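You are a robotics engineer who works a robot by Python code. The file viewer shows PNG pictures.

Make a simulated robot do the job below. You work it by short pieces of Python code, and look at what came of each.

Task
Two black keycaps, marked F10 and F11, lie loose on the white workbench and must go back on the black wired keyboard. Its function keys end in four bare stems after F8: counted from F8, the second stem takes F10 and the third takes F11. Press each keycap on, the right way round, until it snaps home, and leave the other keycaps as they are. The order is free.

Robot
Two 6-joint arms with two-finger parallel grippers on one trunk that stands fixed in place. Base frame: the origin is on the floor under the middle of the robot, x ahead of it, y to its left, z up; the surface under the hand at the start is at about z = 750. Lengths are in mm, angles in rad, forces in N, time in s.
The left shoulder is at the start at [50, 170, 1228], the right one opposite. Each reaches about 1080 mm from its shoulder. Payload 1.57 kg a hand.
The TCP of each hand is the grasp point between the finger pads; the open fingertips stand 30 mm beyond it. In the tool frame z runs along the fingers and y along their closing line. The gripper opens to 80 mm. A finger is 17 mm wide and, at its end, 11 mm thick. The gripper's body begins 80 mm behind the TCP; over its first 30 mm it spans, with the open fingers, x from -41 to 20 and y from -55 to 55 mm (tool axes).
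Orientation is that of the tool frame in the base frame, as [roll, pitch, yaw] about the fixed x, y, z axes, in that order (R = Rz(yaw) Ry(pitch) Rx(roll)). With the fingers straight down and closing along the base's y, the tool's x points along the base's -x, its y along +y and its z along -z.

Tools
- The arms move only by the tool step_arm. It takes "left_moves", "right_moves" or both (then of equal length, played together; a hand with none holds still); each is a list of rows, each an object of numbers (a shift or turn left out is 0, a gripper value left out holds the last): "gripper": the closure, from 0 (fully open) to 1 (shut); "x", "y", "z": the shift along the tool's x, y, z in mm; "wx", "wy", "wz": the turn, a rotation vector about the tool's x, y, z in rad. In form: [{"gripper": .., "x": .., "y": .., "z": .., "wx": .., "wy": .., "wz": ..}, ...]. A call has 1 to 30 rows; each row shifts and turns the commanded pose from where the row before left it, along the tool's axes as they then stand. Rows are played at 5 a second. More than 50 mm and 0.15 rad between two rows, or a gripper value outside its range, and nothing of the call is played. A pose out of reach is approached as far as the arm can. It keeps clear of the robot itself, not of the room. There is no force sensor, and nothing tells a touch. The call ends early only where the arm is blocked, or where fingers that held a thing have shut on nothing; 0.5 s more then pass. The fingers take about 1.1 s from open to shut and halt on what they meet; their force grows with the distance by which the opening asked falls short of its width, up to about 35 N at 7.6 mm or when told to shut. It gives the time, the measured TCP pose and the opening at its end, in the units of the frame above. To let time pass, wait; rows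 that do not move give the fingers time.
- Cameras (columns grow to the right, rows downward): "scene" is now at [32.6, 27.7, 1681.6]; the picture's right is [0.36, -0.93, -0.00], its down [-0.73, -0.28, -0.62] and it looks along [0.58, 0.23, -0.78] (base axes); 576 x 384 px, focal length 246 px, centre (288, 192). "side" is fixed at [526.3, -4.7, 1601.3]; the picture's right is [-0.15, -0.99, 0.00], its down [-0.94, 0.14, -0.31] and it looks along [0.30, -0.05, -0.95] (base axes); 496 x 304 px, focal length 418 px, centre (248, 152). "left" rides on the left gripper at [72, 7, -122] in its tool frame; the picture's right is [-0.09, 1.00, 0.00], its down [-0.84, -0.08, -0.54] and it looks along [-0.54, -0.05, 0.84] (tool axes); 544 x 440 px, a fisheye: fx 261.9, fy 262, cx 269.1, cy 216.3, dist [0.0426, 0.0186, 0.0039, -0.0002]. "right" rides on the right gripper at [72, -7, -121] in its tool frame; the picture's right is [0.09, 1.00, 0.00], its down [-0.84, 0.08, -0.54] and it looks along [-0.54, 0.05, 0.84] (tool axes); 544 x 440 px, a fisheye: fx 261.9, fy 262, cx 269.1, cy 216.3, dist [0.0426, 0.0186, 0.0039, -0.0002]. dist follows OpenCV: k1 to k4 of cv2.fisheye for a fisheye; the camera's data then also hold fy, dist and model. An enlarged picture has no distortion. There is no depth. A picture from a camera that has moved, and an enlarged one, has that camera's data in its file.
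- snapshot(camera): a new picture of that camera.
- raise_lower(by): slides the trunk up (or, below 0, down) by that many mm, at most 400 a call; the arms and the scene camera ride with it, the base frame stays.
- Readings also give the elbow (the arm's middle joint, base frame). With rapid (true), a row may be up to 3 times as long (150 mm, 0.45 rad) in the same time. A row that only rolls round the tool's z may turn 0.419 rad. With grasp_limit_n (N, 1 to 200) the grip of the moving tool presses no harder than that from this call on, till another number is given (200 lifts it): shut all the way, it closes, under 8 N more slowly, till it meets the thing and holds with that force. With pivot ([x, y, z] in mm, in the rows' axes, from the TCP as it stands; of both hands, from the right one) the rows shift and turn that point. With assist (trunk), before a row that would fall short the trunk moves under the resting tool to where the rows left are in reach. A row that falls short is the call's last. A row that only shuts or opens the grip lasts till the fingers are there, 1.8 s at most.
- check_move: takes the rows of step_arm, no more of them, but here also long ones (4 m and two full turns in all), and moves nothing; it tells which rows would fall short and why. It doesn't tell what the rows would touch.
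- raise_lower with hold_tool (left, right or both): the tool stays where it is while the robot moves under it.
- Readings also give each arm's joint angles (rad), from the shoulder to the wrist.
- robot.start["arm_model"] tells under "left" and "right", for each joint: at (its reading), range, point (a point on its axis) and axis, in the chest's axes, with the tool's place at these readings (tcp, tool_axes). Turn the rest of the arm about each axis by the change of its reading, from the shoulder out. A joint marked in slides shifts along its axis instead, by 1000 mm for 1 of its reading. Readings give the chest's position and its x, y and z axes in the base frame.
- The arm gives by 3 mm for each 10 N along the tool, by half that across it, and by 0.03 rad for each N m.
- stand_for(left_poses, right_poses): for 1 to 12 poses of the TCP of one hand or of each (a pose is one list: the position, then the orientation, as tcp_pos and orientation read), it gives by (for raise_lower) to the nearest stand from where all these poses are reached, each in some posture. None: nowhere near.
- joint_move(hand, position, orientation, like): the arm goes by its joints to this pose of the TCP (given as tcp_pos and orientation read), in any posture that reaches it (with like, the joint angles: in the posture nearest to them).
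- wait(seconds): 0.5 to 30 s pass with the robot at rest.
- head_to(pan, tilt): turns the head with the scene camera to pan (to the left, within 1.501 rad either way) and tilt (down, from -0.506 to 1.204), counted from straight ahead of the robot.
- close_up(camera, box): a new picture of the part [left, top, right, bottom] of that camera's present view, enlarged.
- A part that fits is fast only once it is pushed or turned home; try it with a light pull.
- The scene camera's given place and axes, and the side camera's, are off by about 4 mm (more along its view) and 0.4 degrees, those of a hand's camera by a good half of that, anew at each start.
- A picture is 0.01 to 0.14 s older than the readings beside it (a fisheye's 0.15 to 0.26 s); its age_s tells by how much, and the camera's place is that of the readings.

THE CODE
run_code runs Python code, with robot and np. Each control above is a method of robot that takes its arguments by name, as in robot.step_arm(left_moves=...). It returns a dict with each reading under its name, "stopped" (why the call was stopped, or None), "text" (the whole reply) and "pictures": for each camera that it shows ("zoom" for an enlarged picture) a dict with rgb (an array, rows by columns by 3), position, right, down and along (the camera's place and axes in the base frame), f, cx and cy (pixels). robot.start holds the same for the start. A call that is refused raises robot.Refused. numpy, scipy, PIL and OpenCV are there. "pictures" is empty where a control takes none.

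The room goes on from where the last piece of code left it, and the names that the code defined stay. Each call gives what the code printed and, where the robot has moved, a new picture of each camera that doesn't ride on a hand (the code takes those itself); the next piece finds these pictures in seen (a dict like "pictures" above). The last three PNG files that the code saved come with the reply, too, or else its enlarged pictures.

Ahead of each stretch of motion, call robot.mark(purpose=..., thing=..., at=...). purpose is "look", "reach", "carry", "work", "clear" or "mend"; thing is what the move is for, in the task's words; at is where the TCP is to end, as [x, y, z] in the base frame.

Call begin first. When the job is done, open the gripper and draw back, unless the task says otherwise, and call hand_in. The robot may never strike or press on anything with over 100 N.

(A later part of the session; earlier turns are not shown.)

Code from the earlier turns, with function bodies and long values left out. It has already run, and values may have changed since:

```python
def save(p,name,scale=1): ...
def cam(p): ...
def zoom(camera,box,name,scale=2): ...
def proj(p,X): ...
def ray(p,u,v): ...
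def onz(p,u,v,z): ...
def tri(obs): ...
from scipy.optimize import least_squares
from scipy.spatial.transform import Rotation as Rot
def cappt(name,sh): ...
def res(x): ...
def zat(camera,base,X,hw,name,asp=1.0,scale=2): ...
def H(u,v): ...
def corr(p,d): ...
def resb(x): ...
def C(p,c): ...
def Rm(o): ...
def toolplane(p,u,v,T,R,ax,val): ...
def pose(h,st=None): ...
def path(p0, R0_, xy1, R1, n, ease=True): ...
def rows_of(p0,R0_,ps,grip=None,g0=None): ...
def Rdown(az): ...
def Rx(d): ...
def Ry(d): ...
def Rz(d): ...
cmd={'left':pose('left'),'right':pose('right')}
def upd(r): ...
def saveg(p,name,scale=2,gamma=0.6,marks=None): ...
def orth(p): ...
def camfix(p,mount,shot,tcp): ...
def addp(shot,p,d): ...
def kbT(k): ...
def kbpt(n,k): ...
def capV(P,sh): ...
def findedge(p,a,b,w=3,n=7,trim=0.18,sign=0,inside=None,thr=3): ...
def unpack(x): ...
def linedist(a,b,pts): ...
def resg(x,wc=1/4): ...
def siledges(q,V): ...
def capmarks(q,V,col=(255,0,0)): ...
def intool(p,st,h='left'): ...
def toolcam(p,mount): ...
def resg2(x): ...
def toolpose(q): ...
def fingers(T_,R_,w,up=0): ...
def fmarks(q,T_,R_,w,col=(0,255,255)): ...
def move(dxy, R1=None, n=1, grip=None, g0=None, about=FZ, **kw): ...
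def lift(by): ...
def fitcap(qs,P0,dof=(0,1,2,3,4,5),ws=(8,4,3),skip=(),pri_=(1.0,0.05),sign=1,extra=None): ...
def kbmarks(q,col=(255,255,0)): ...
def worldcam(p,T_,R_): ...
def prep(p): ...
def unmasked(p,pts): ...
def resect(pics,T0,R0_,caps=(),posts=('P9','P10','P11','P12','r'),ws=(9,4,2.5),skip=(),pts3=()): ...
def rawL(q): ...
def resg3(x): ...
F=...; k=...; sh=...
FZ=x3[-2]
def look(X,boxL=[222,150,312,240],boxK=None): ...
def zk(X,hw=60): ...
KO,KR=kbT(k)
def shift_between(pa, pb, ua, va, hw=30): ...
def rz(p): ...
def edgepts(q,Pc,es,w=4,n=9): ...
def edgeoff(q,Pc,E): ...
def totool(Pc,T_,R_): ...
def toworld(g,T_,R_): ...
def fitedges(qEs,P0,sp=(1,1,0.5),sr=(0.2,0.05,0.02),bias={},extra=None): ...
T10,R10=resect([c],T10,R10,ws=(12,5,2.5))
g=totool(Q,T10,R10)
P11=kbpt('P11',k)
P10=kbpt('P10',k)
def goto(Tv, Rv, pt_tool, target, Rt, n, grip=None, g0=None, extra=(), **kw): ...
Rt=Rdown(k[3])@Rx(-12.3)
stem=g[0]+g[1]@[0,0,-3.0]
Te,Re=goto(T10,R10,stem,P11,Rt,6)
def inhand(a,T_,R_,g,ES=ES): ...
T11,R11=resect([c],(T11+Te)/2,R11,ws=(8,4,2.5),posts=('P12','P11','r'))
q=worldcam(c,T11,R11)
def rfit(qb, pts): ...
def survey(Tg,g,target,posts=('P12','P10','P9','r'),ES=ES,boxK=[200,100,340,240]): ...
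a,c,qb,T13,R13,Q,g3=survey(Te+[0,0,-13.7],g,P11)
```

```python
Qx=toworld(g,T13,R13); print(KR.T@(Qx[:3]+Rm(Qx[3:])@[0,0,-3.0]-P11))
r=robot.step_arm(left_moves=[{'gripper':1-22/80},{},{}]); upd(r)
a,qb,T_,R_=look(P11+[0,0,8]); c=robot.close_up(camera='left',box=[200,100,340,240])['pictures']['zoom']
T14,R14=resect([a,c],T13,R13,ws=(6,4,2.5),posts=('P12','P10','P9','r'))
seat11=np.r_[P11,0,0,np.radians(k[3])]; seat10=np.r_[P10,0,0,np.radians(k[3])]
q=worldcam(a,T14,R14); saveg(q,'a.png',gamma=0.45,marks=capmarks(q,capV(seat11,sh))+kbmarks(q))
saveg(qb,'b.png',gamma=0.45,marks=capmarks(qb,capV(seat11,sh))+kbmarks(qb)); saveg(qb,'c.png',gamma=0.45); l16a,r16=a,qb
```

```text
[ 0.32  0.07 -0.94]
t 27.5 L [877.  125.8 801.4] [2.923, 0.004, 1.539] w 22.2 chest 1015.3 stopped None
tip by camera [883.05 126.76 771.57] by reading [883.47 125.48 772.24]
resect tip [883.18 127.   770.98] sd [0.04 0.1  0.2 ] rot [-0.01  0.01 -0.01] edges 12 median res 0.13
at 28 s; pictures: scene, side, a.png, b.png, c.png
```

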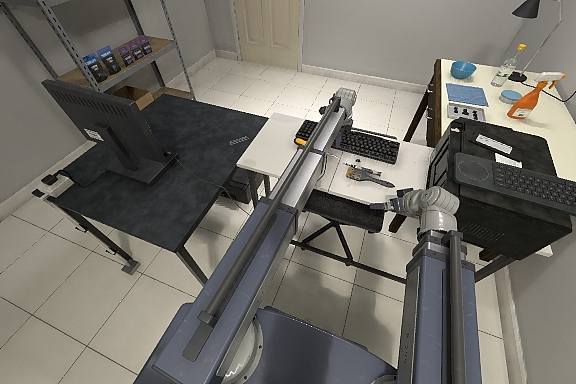

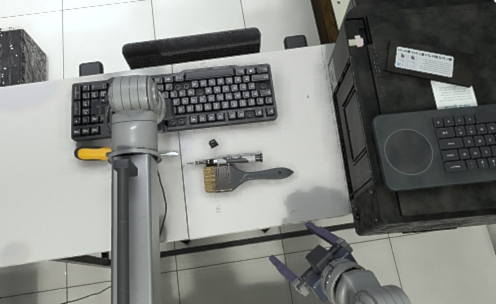

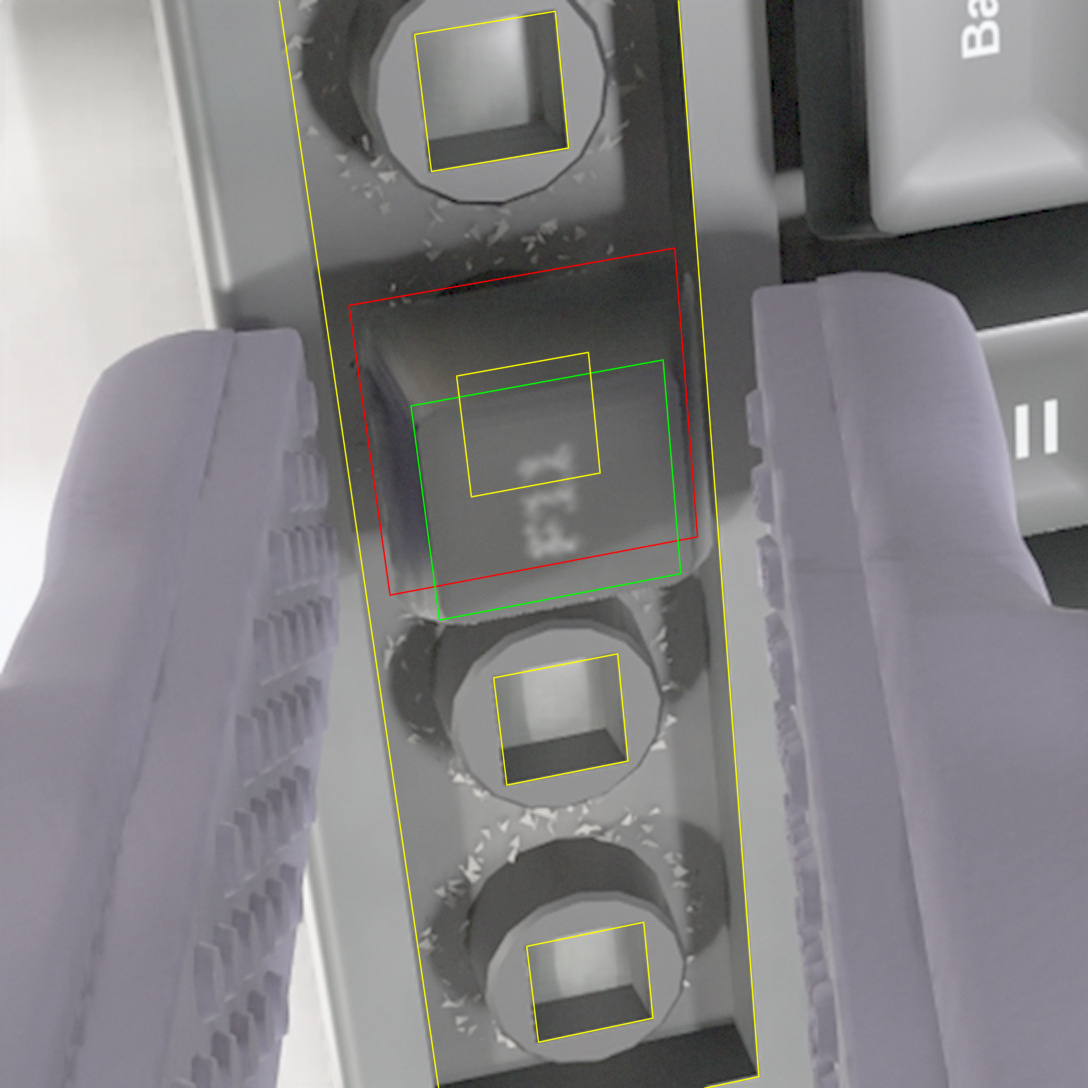

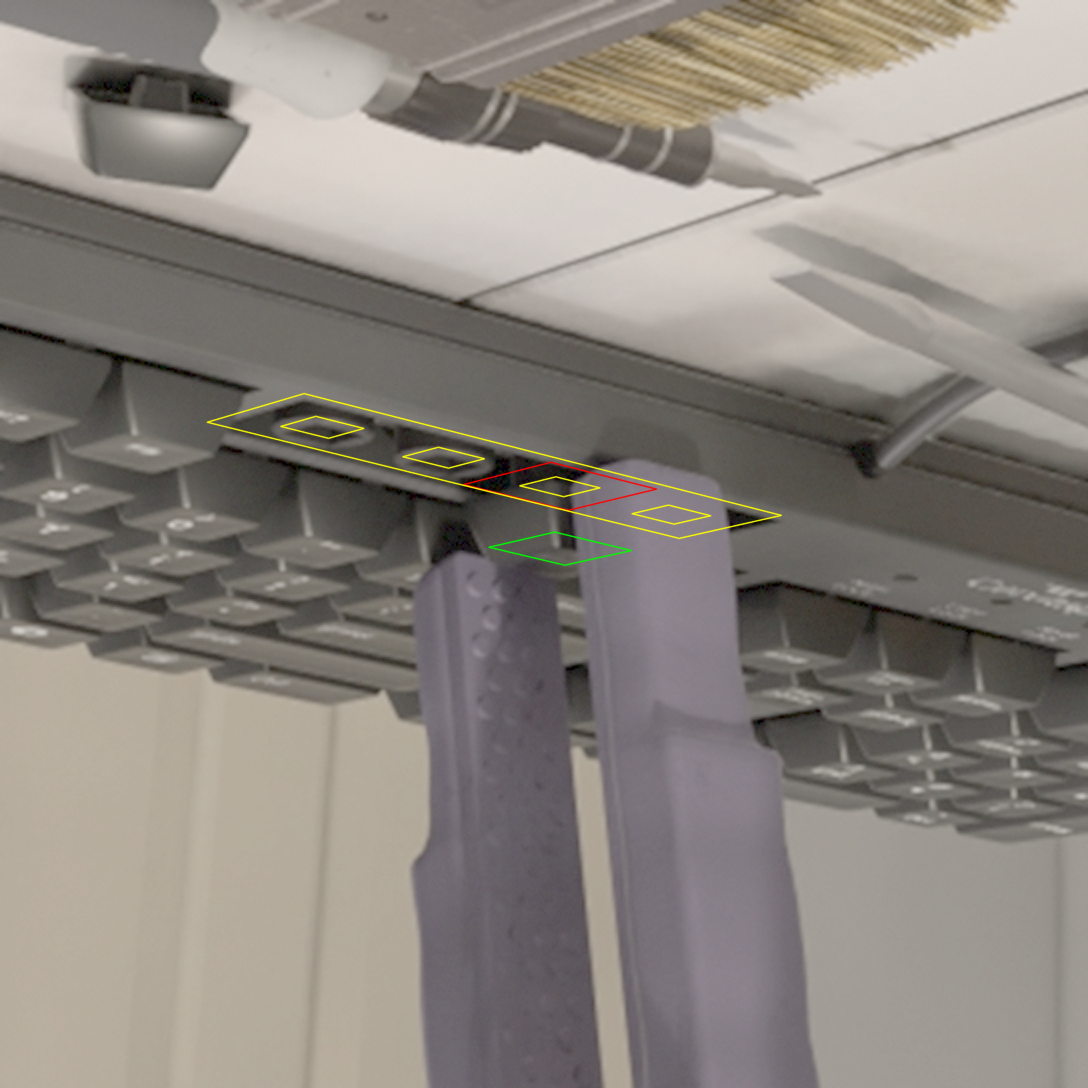

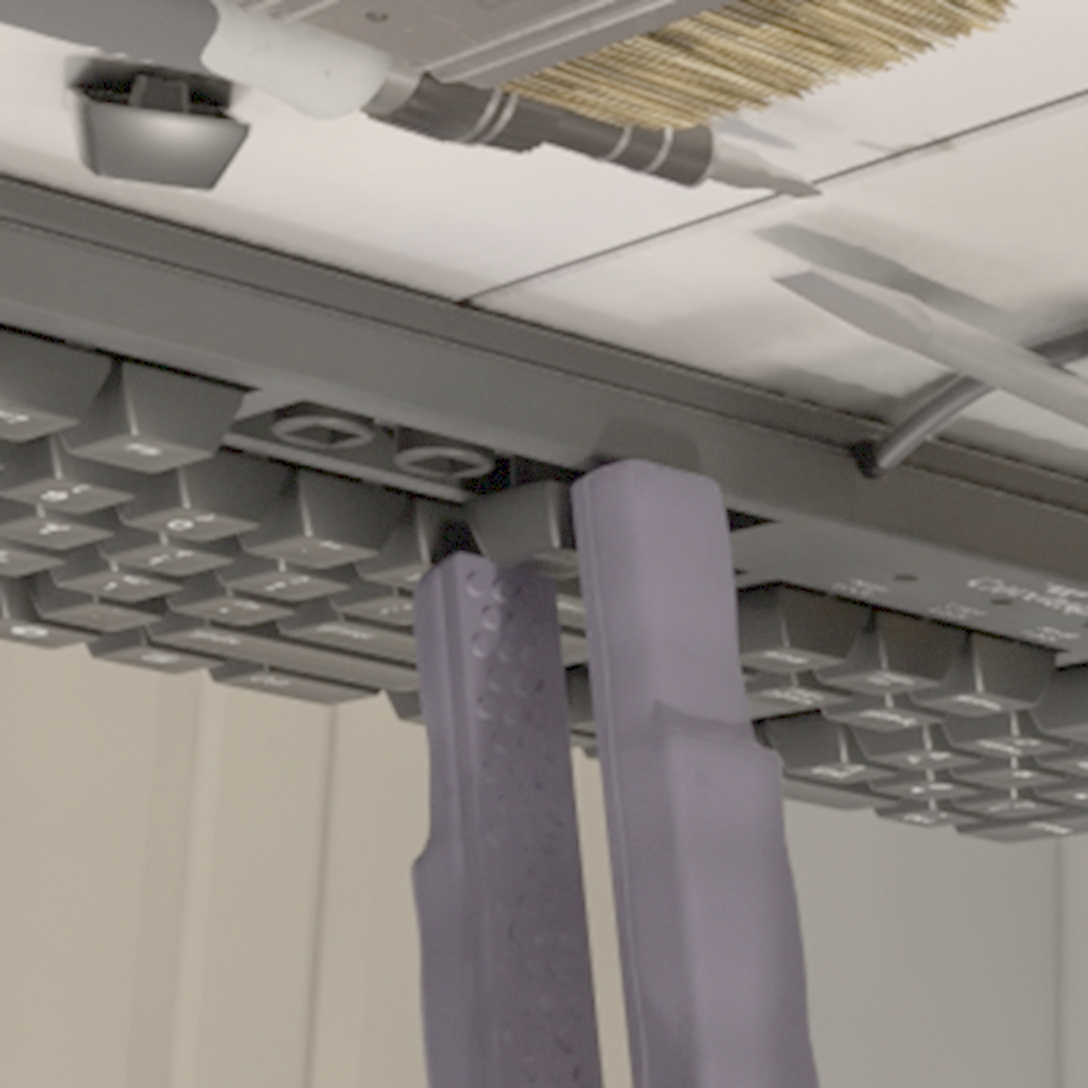

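```python
robot.mark(purpose='work',thing='F11 keycap',at=(P11+[-0.6,0,8.2+FZ]).tolist())
lift(15)
Te,Re=goto(T14+[0,0,15],R14,np.array([0,0,FZ]),P11+KR@[0,0.5,0],Rdown(k[3]),3,grip=1.0,extra=[{'gripper':1.0}])
print('expected tip',Te+FZ*Re[:,2])
a,qb,T_,R_=look(P11+[0,0,8]); c=robot.close_up(camera='left',box=[200,100,340,240])['pictures']['zoom']
T15,R15=resect([a,c],Te,R_,ws=(8,4,2.5),posts=('P12','r'))
q=worldcam(a,T15,R15); saveg(q,'a.png',gamma=0.45,marks=capmarks(q,capV(seat11,sh))+kbmarks(q)+fmarks(q,T15,R15,0))
saveg(qb,'b.png',gamma=0.45,marks=capmarks(qb,capV(seat11,sh))+kbmarks(qb)+fmarks(qb,T15,R15,0)); saveg(qb,'c.png',gamma=0.45); l17a,r17=a,qb
```

```text
t 28.4 L [877.4 125.7 814.3] [2.923, 0.004, 1.539] w 22.2 chest 1031.0 stopped None
t 29.7 L [883.6 125.  811.2] [-3.14, -0.002, 1.54] w 0.0 chest 1030.4 stopped None
expected tip [883.06 126.49 779.96]
tip by camera [883.71 124.95 780.52] by reading [883.55 125.06 781.32]
resect tip [883.02 126.3  780.04] sd [1.   0.34 0.96] rot [-0.  0.  0.] edges 2 median res 0.13
at 30 s; pictures: scene, side, a.png, b.png, c.png
```

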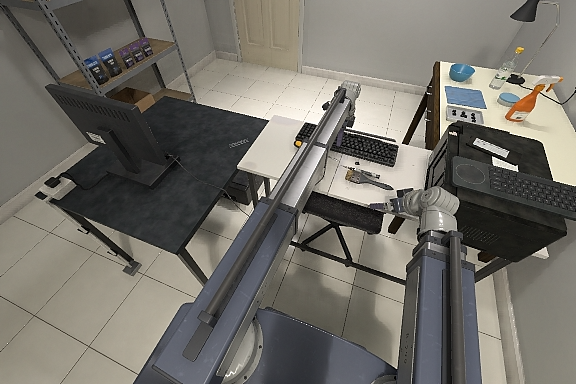

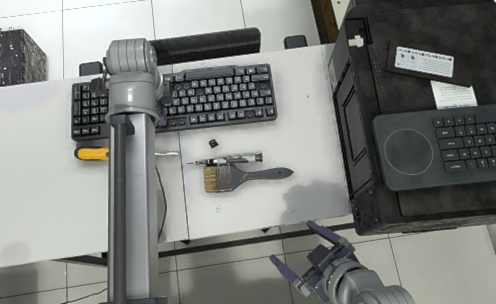

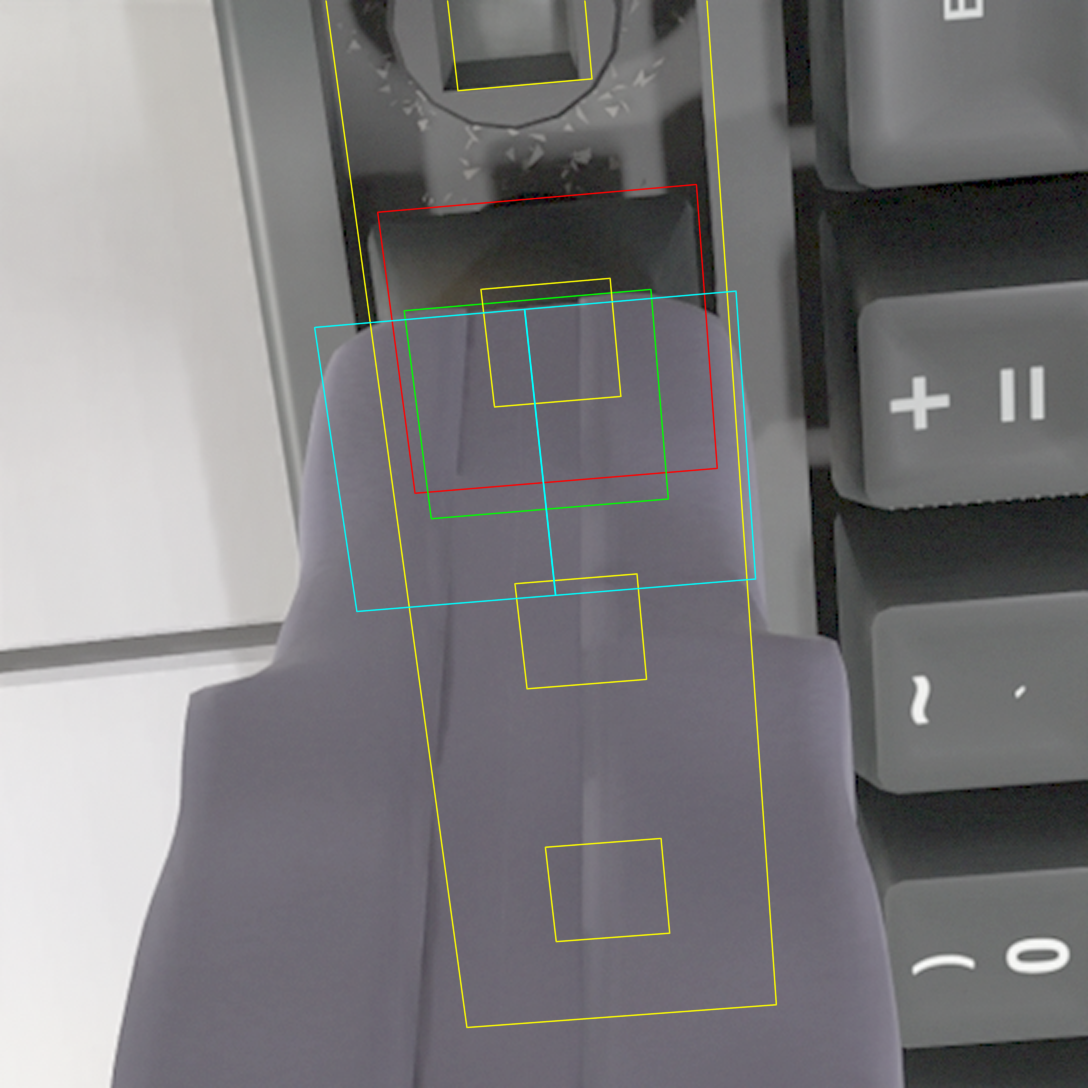

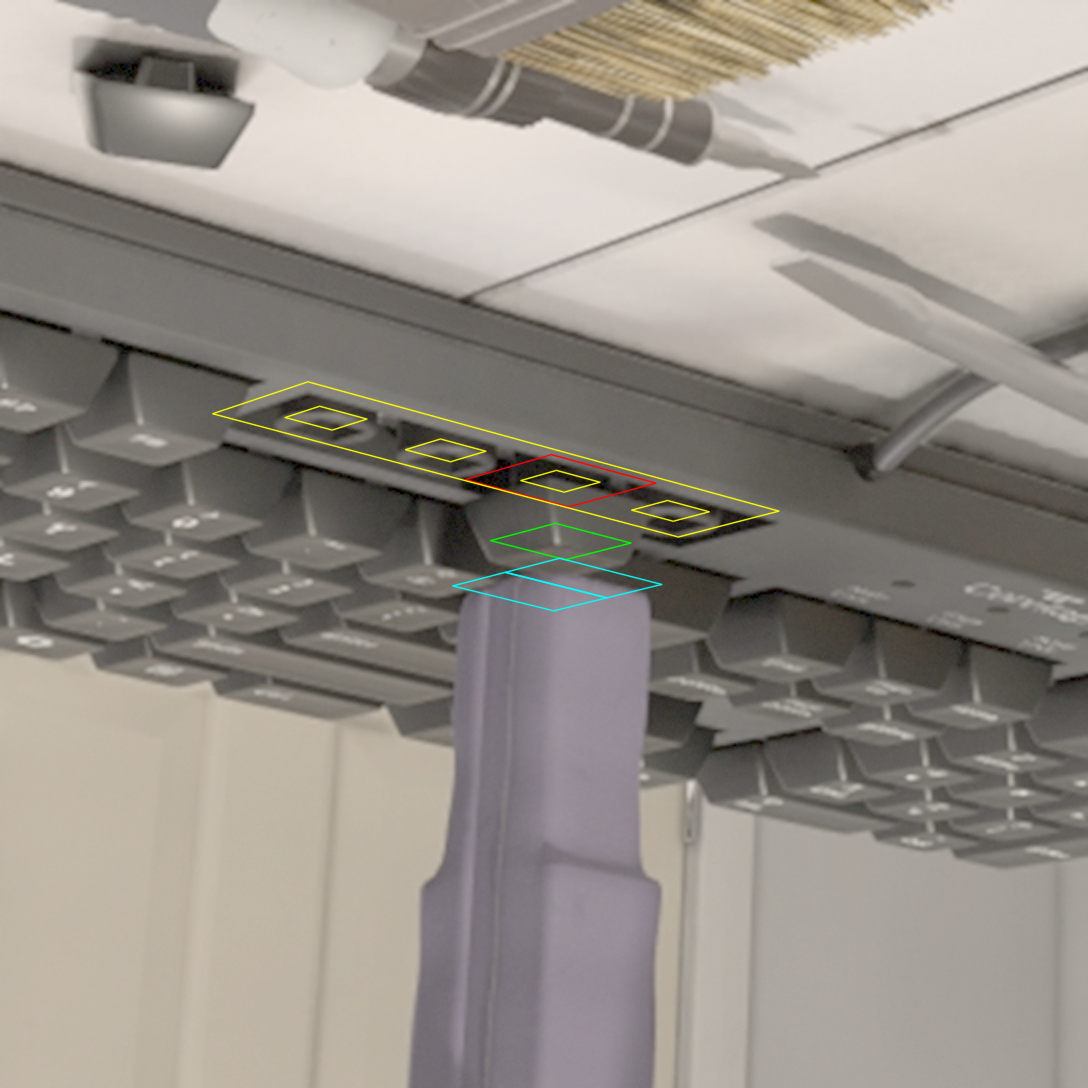

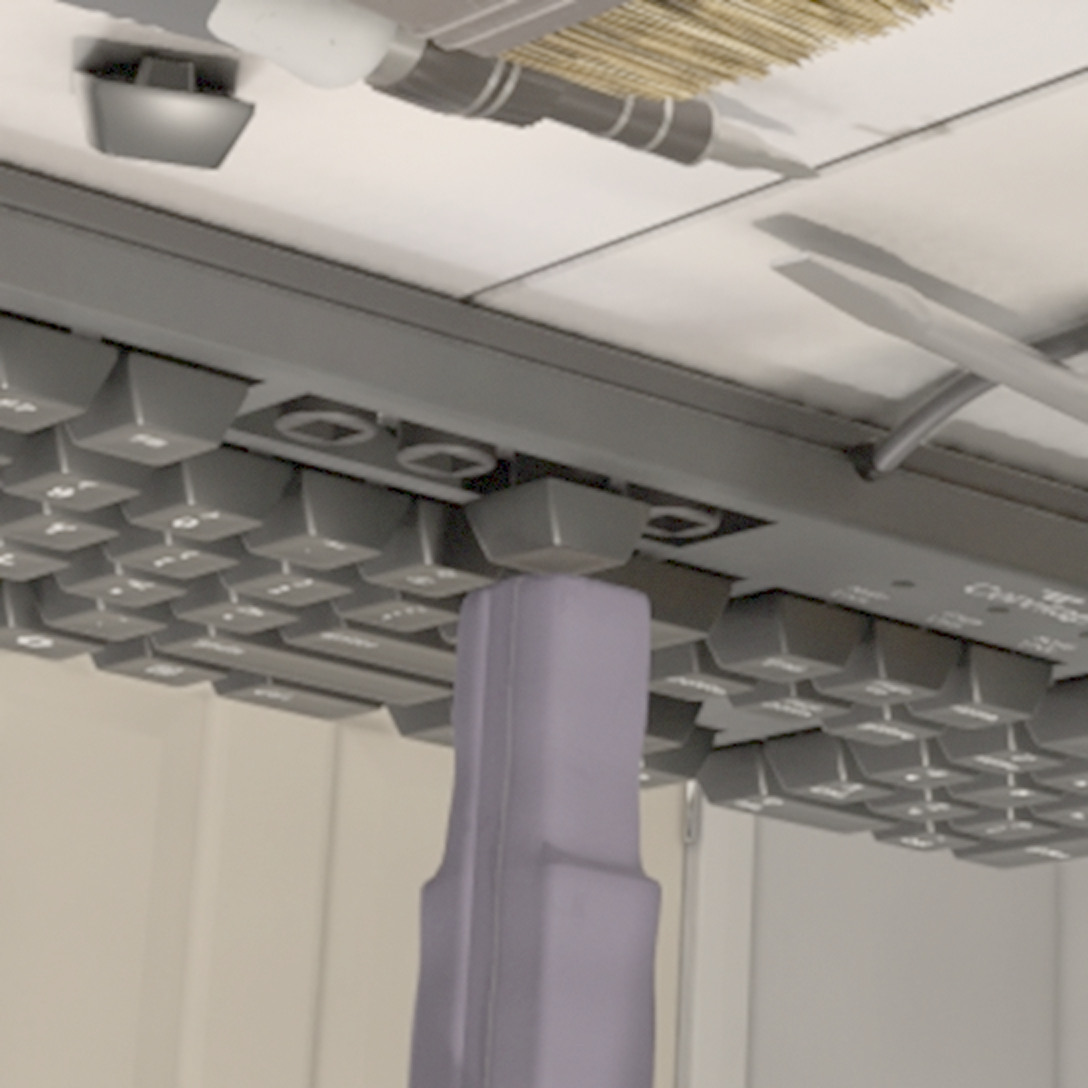

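```python
lift(-9.8); upd(robot.wait(seconds=0.5))
a,qb,T_,R_=look(P11+[0,0,8]); c=robot.close_up(camera='left',box=[200,100,340,240])['pictures']['zoom']
T16,R16=resect([a,c],T_,R_,ws=(10,4,2.5),posts=('P12','r'))
q=worldcam(a,T16,R16); saveg(q,'a.png',gamma=0.45,marks=capmarks(q,capV(seat11,sh))+kbmarks(q)+fmarks(q,T16,R16,0))
saveg(qb,'b.png',gamma=0.45,marks=capmarks(qb,capV(seat11,sh))+kbmarks(qb)); saveg(qb,'c.png',gamma=0.45); l18a,r18=a,qb
```

```text
t 30.4 L [882.6 124.8 800.8] [-3.14, -0.002, 1.54] w 0.0 chest 1022.2 stopped None
t 30.9 L [882.7 124.8 801. ] [-3.14, -0.002, 1.54] w 0.0 chest 1022.3 stopped None
tip by camera [883.79 124.16 771.72] by reading [882.65 124.86 771.12]
resect tip [883.24 126.04 771.25] sd [1.   0.39 1.05] rot [-0. -0. -0.] edges 2 median res 0.13
at 31 s; pictures: scene, side, a.png, b.png, c.png
```

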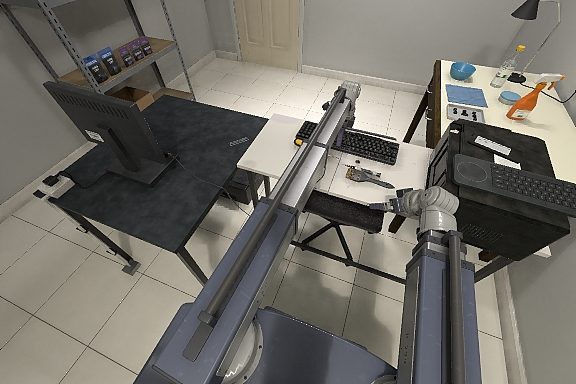

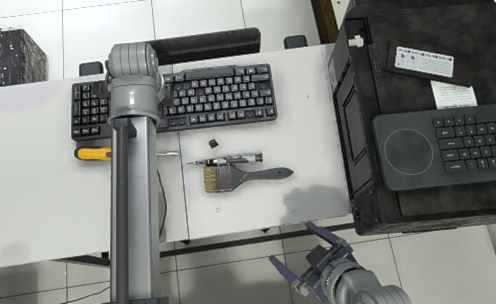

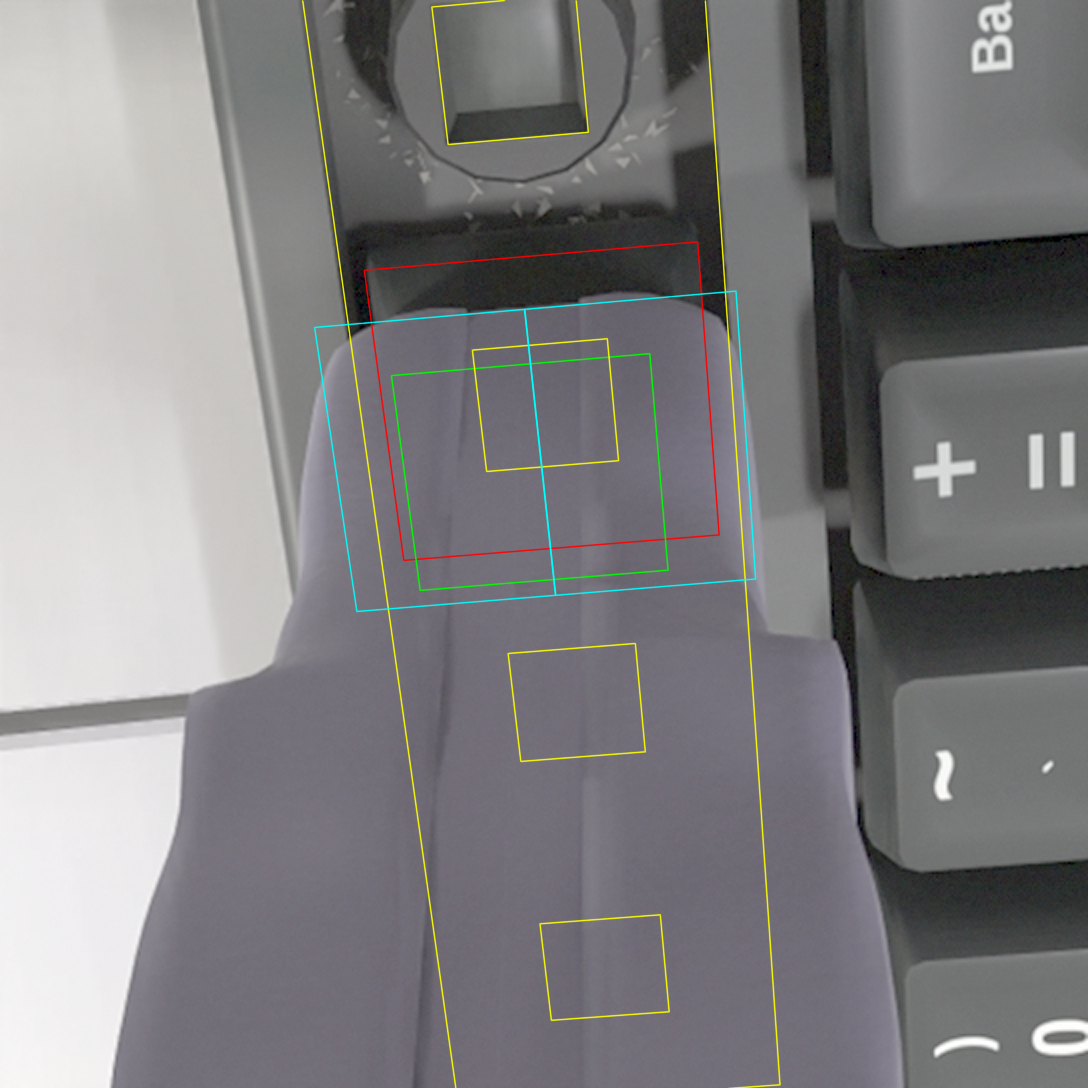

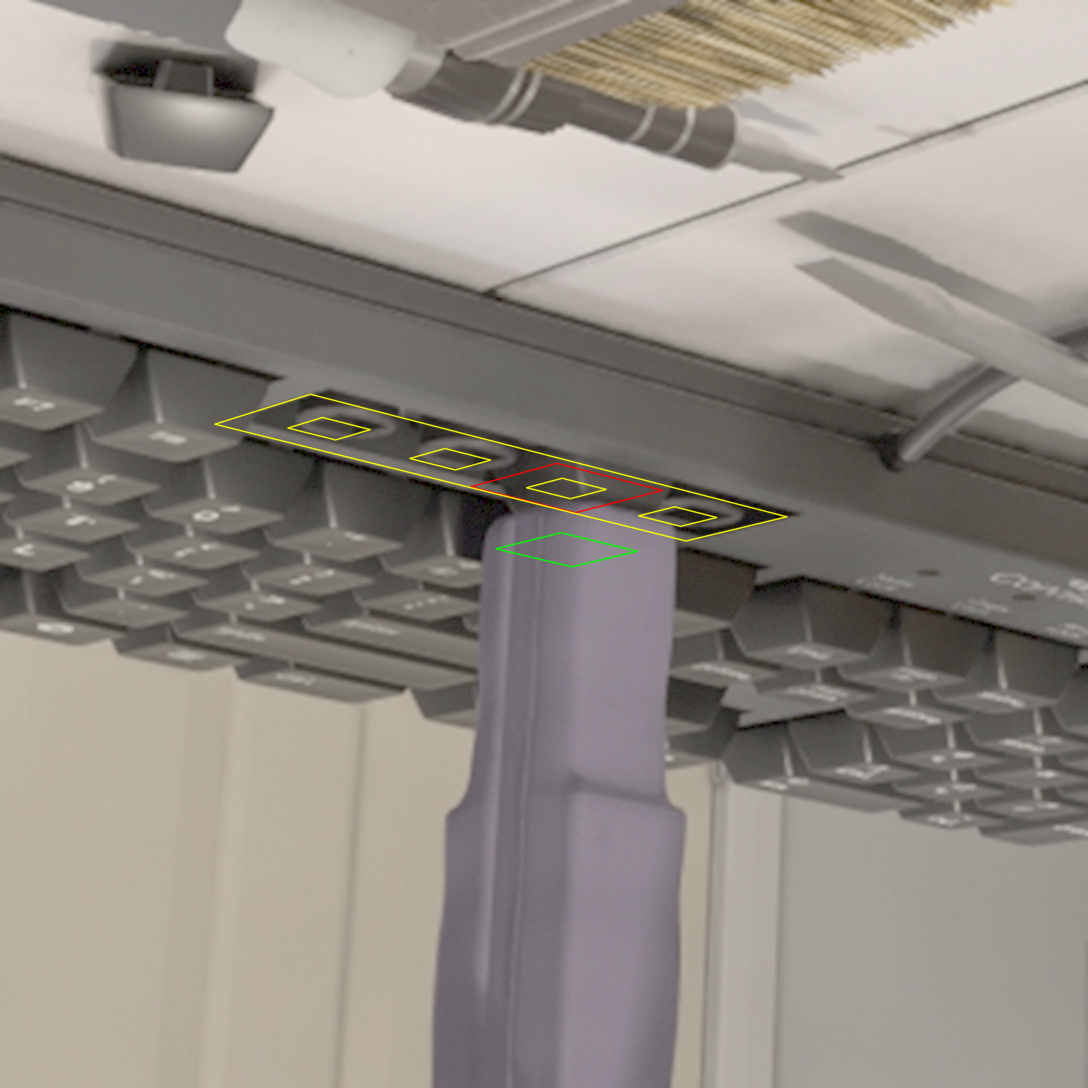

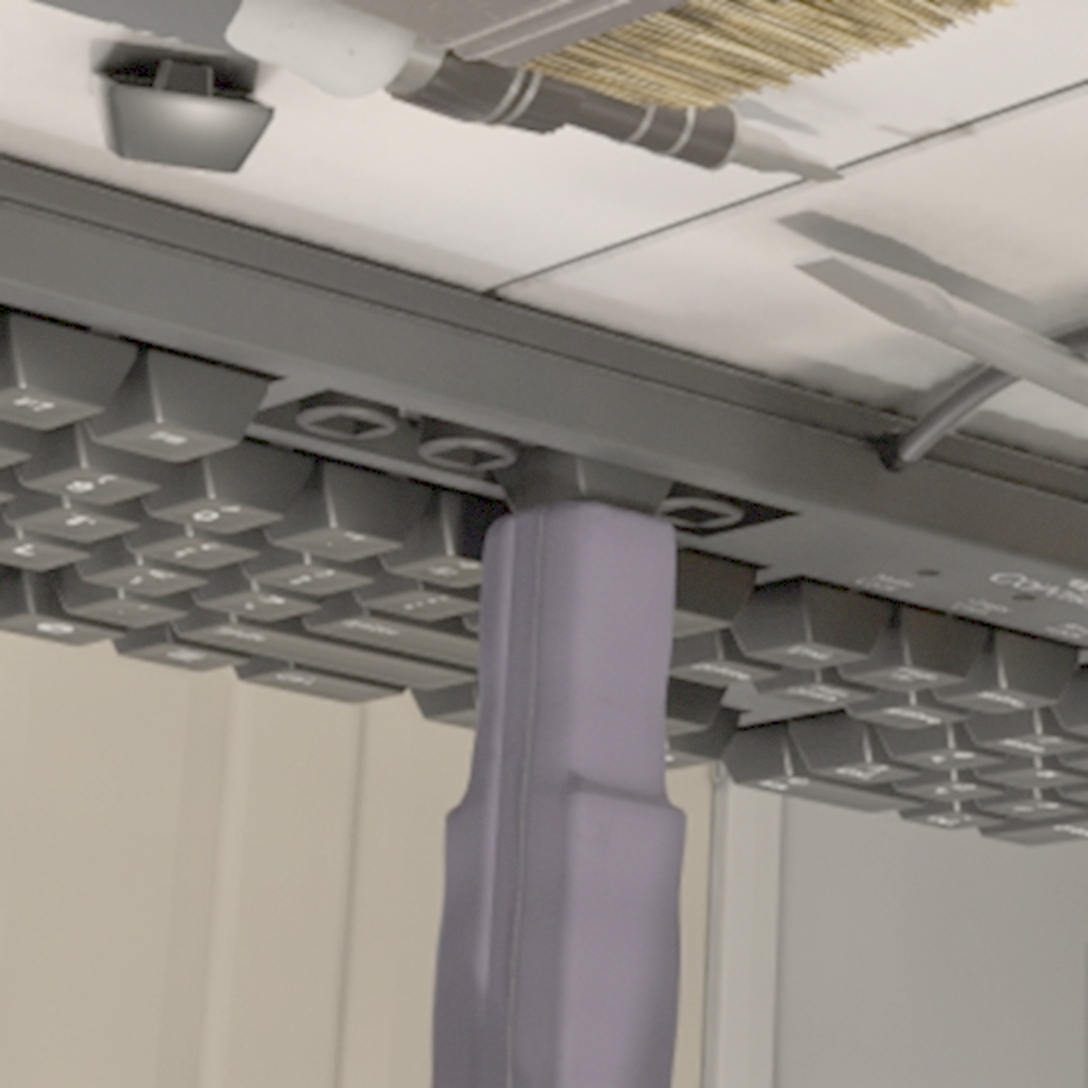

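```python
lift(-4.0); upd(robot.wait(seconds=0.5))
a,qb,T_,R_=look(P11+[0,0,8]); l19a,r19=a,qb
for uv in((255,60),(472,234),(260,120)):
    print(uv,shift_between(l18a,a,*uv,hw=30)[0]-uv)
saveg(a,'a.png',gamma=0.45); saveg(qb,'c.png',gamma=0.45)
```

```text
t 31.5 L [882.3 124.8 800.5] [3.135, -0.003, 1.537] w 0.0 chest 1018.3 stopped None
t 32.0 L [882.2 124.7 800.3] [3.134, -0.003, 1.537] w 0.0 chest 1018.0 stopped None
tip by camera [882.9  125.22 770.46] by reading [882.43 124.78 770.43]
(255, 60) [0.87 2.16]
(472, 234) [1.94 1.84]
(260, 120) [0.17 2.27]
at 32 s; pictures: scene, side, a.png, c.png
```

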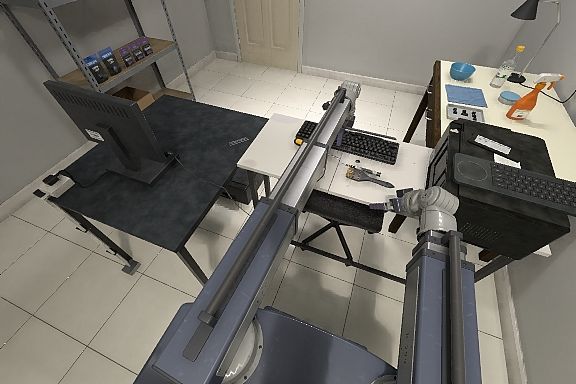

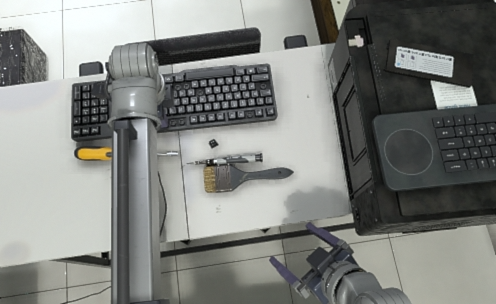

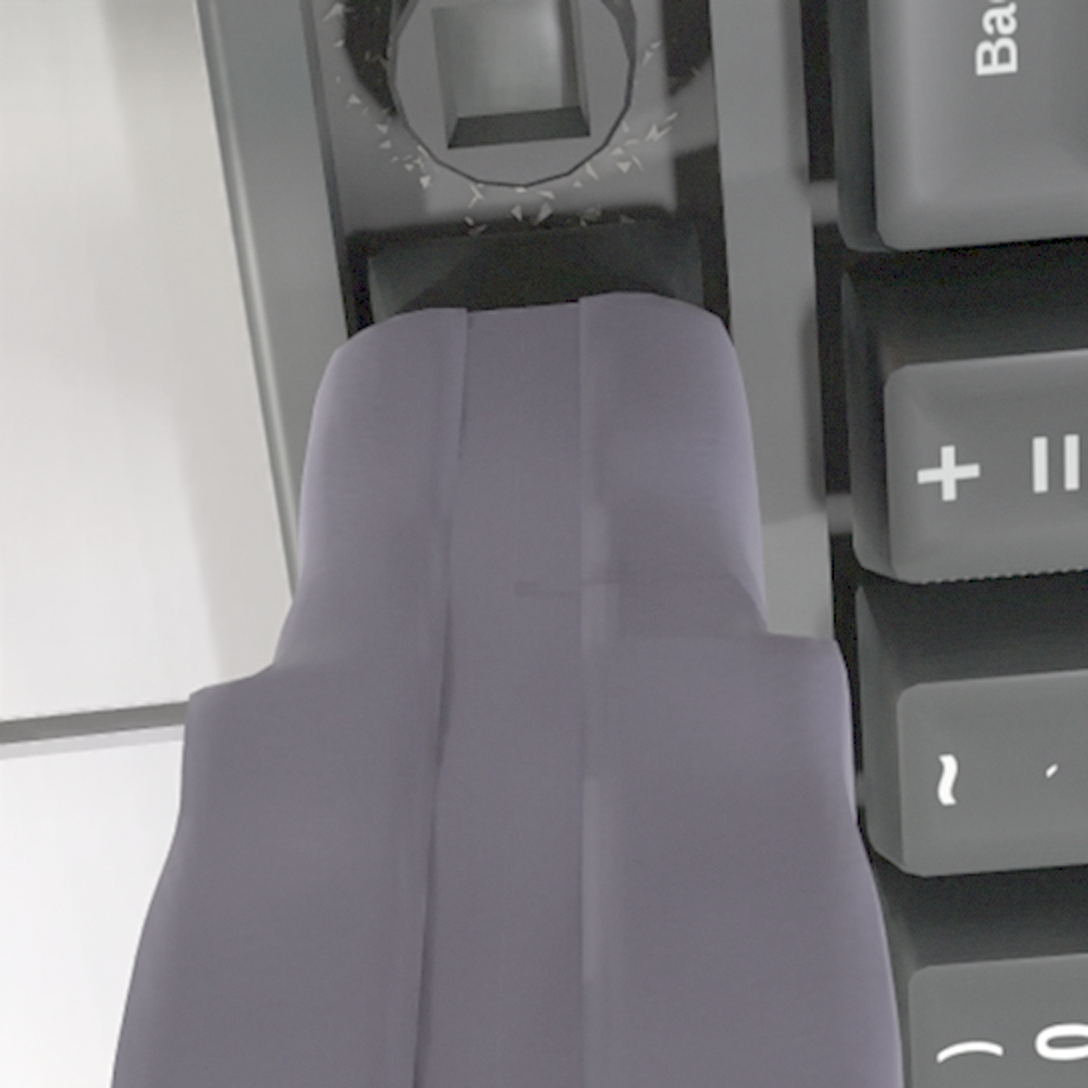

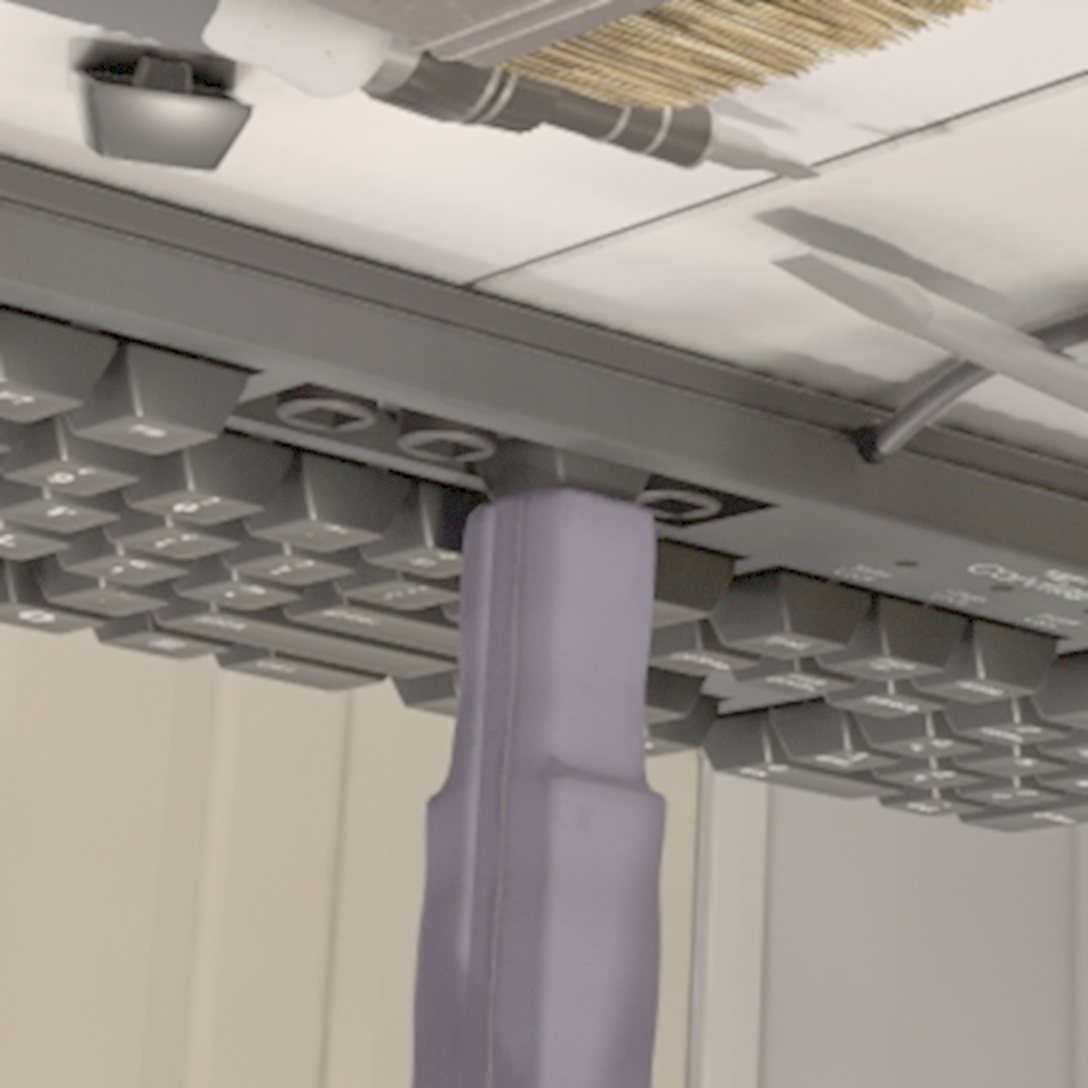

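```python
lift(12.5)
Tn=T15+[0.5,0,-1.3]
Te,Re=goto(Tn,R15,np.array([0,0,FZ]),P11+KR@[0,0.8,0],Rdown(k[3])@Rx(-12.5),3,grip=1-21.5/80,extra=[{'gripper':1-21.5/80}])
print('expected tip',Te+FZ*Re[:,2])
a,qb,T_,R_=look(P11+[0,0,8]); c=robot.close_up(camera='left',box=[200,100,340,240])['pictures']['zoom']
T17,R17=resect([a,c],Te,R_,ws=(12,4,2.5),posts=('P12','P10','P9','r'))
q=worldcam(a,T17,R17); saveg(q,'a.png',gamma=0.45,marks=capmarks(q,capV(seat11,sh))+kbmarks(q))
seat8=np.r_[F['F8'][:2]-(KR@[0,0.9,0])[:2],P11[2],0,0,np.radians(k[3])]
saveg(qb,'b.png',gamma=0.45,marks=capmarks(qb,capV(seat11,sh))+capmarks(qb,capV(seat8,sh))+kbmarks(qb)); saveg(qb,'c.png',gamma=0.45); l20a,r20=a,qb
```

```text
t 32.8 L [882.6 124.7 809.5] [-3.141, -0.002, 1.538] w 0.0 chest 1028.5 stopped None
t 33.7 L [876.8 125.9 814.7] [2.925, -0.002, 1.538] w 21.8 chest 1028.8 stopped None
expected tip [882.76 126.5  784.66]
tip by camera [882.79 125.86 785.28] by reading [883.22 125.75 785.52]
resect tip [881.94 126.68 784.14] sd [0.06 0.09 0.24] rot [-0.04  0.03  0.03] edges 14 median res 0.27
at 34 s; pictures: scene, side, a.png, b.png, c.png
```

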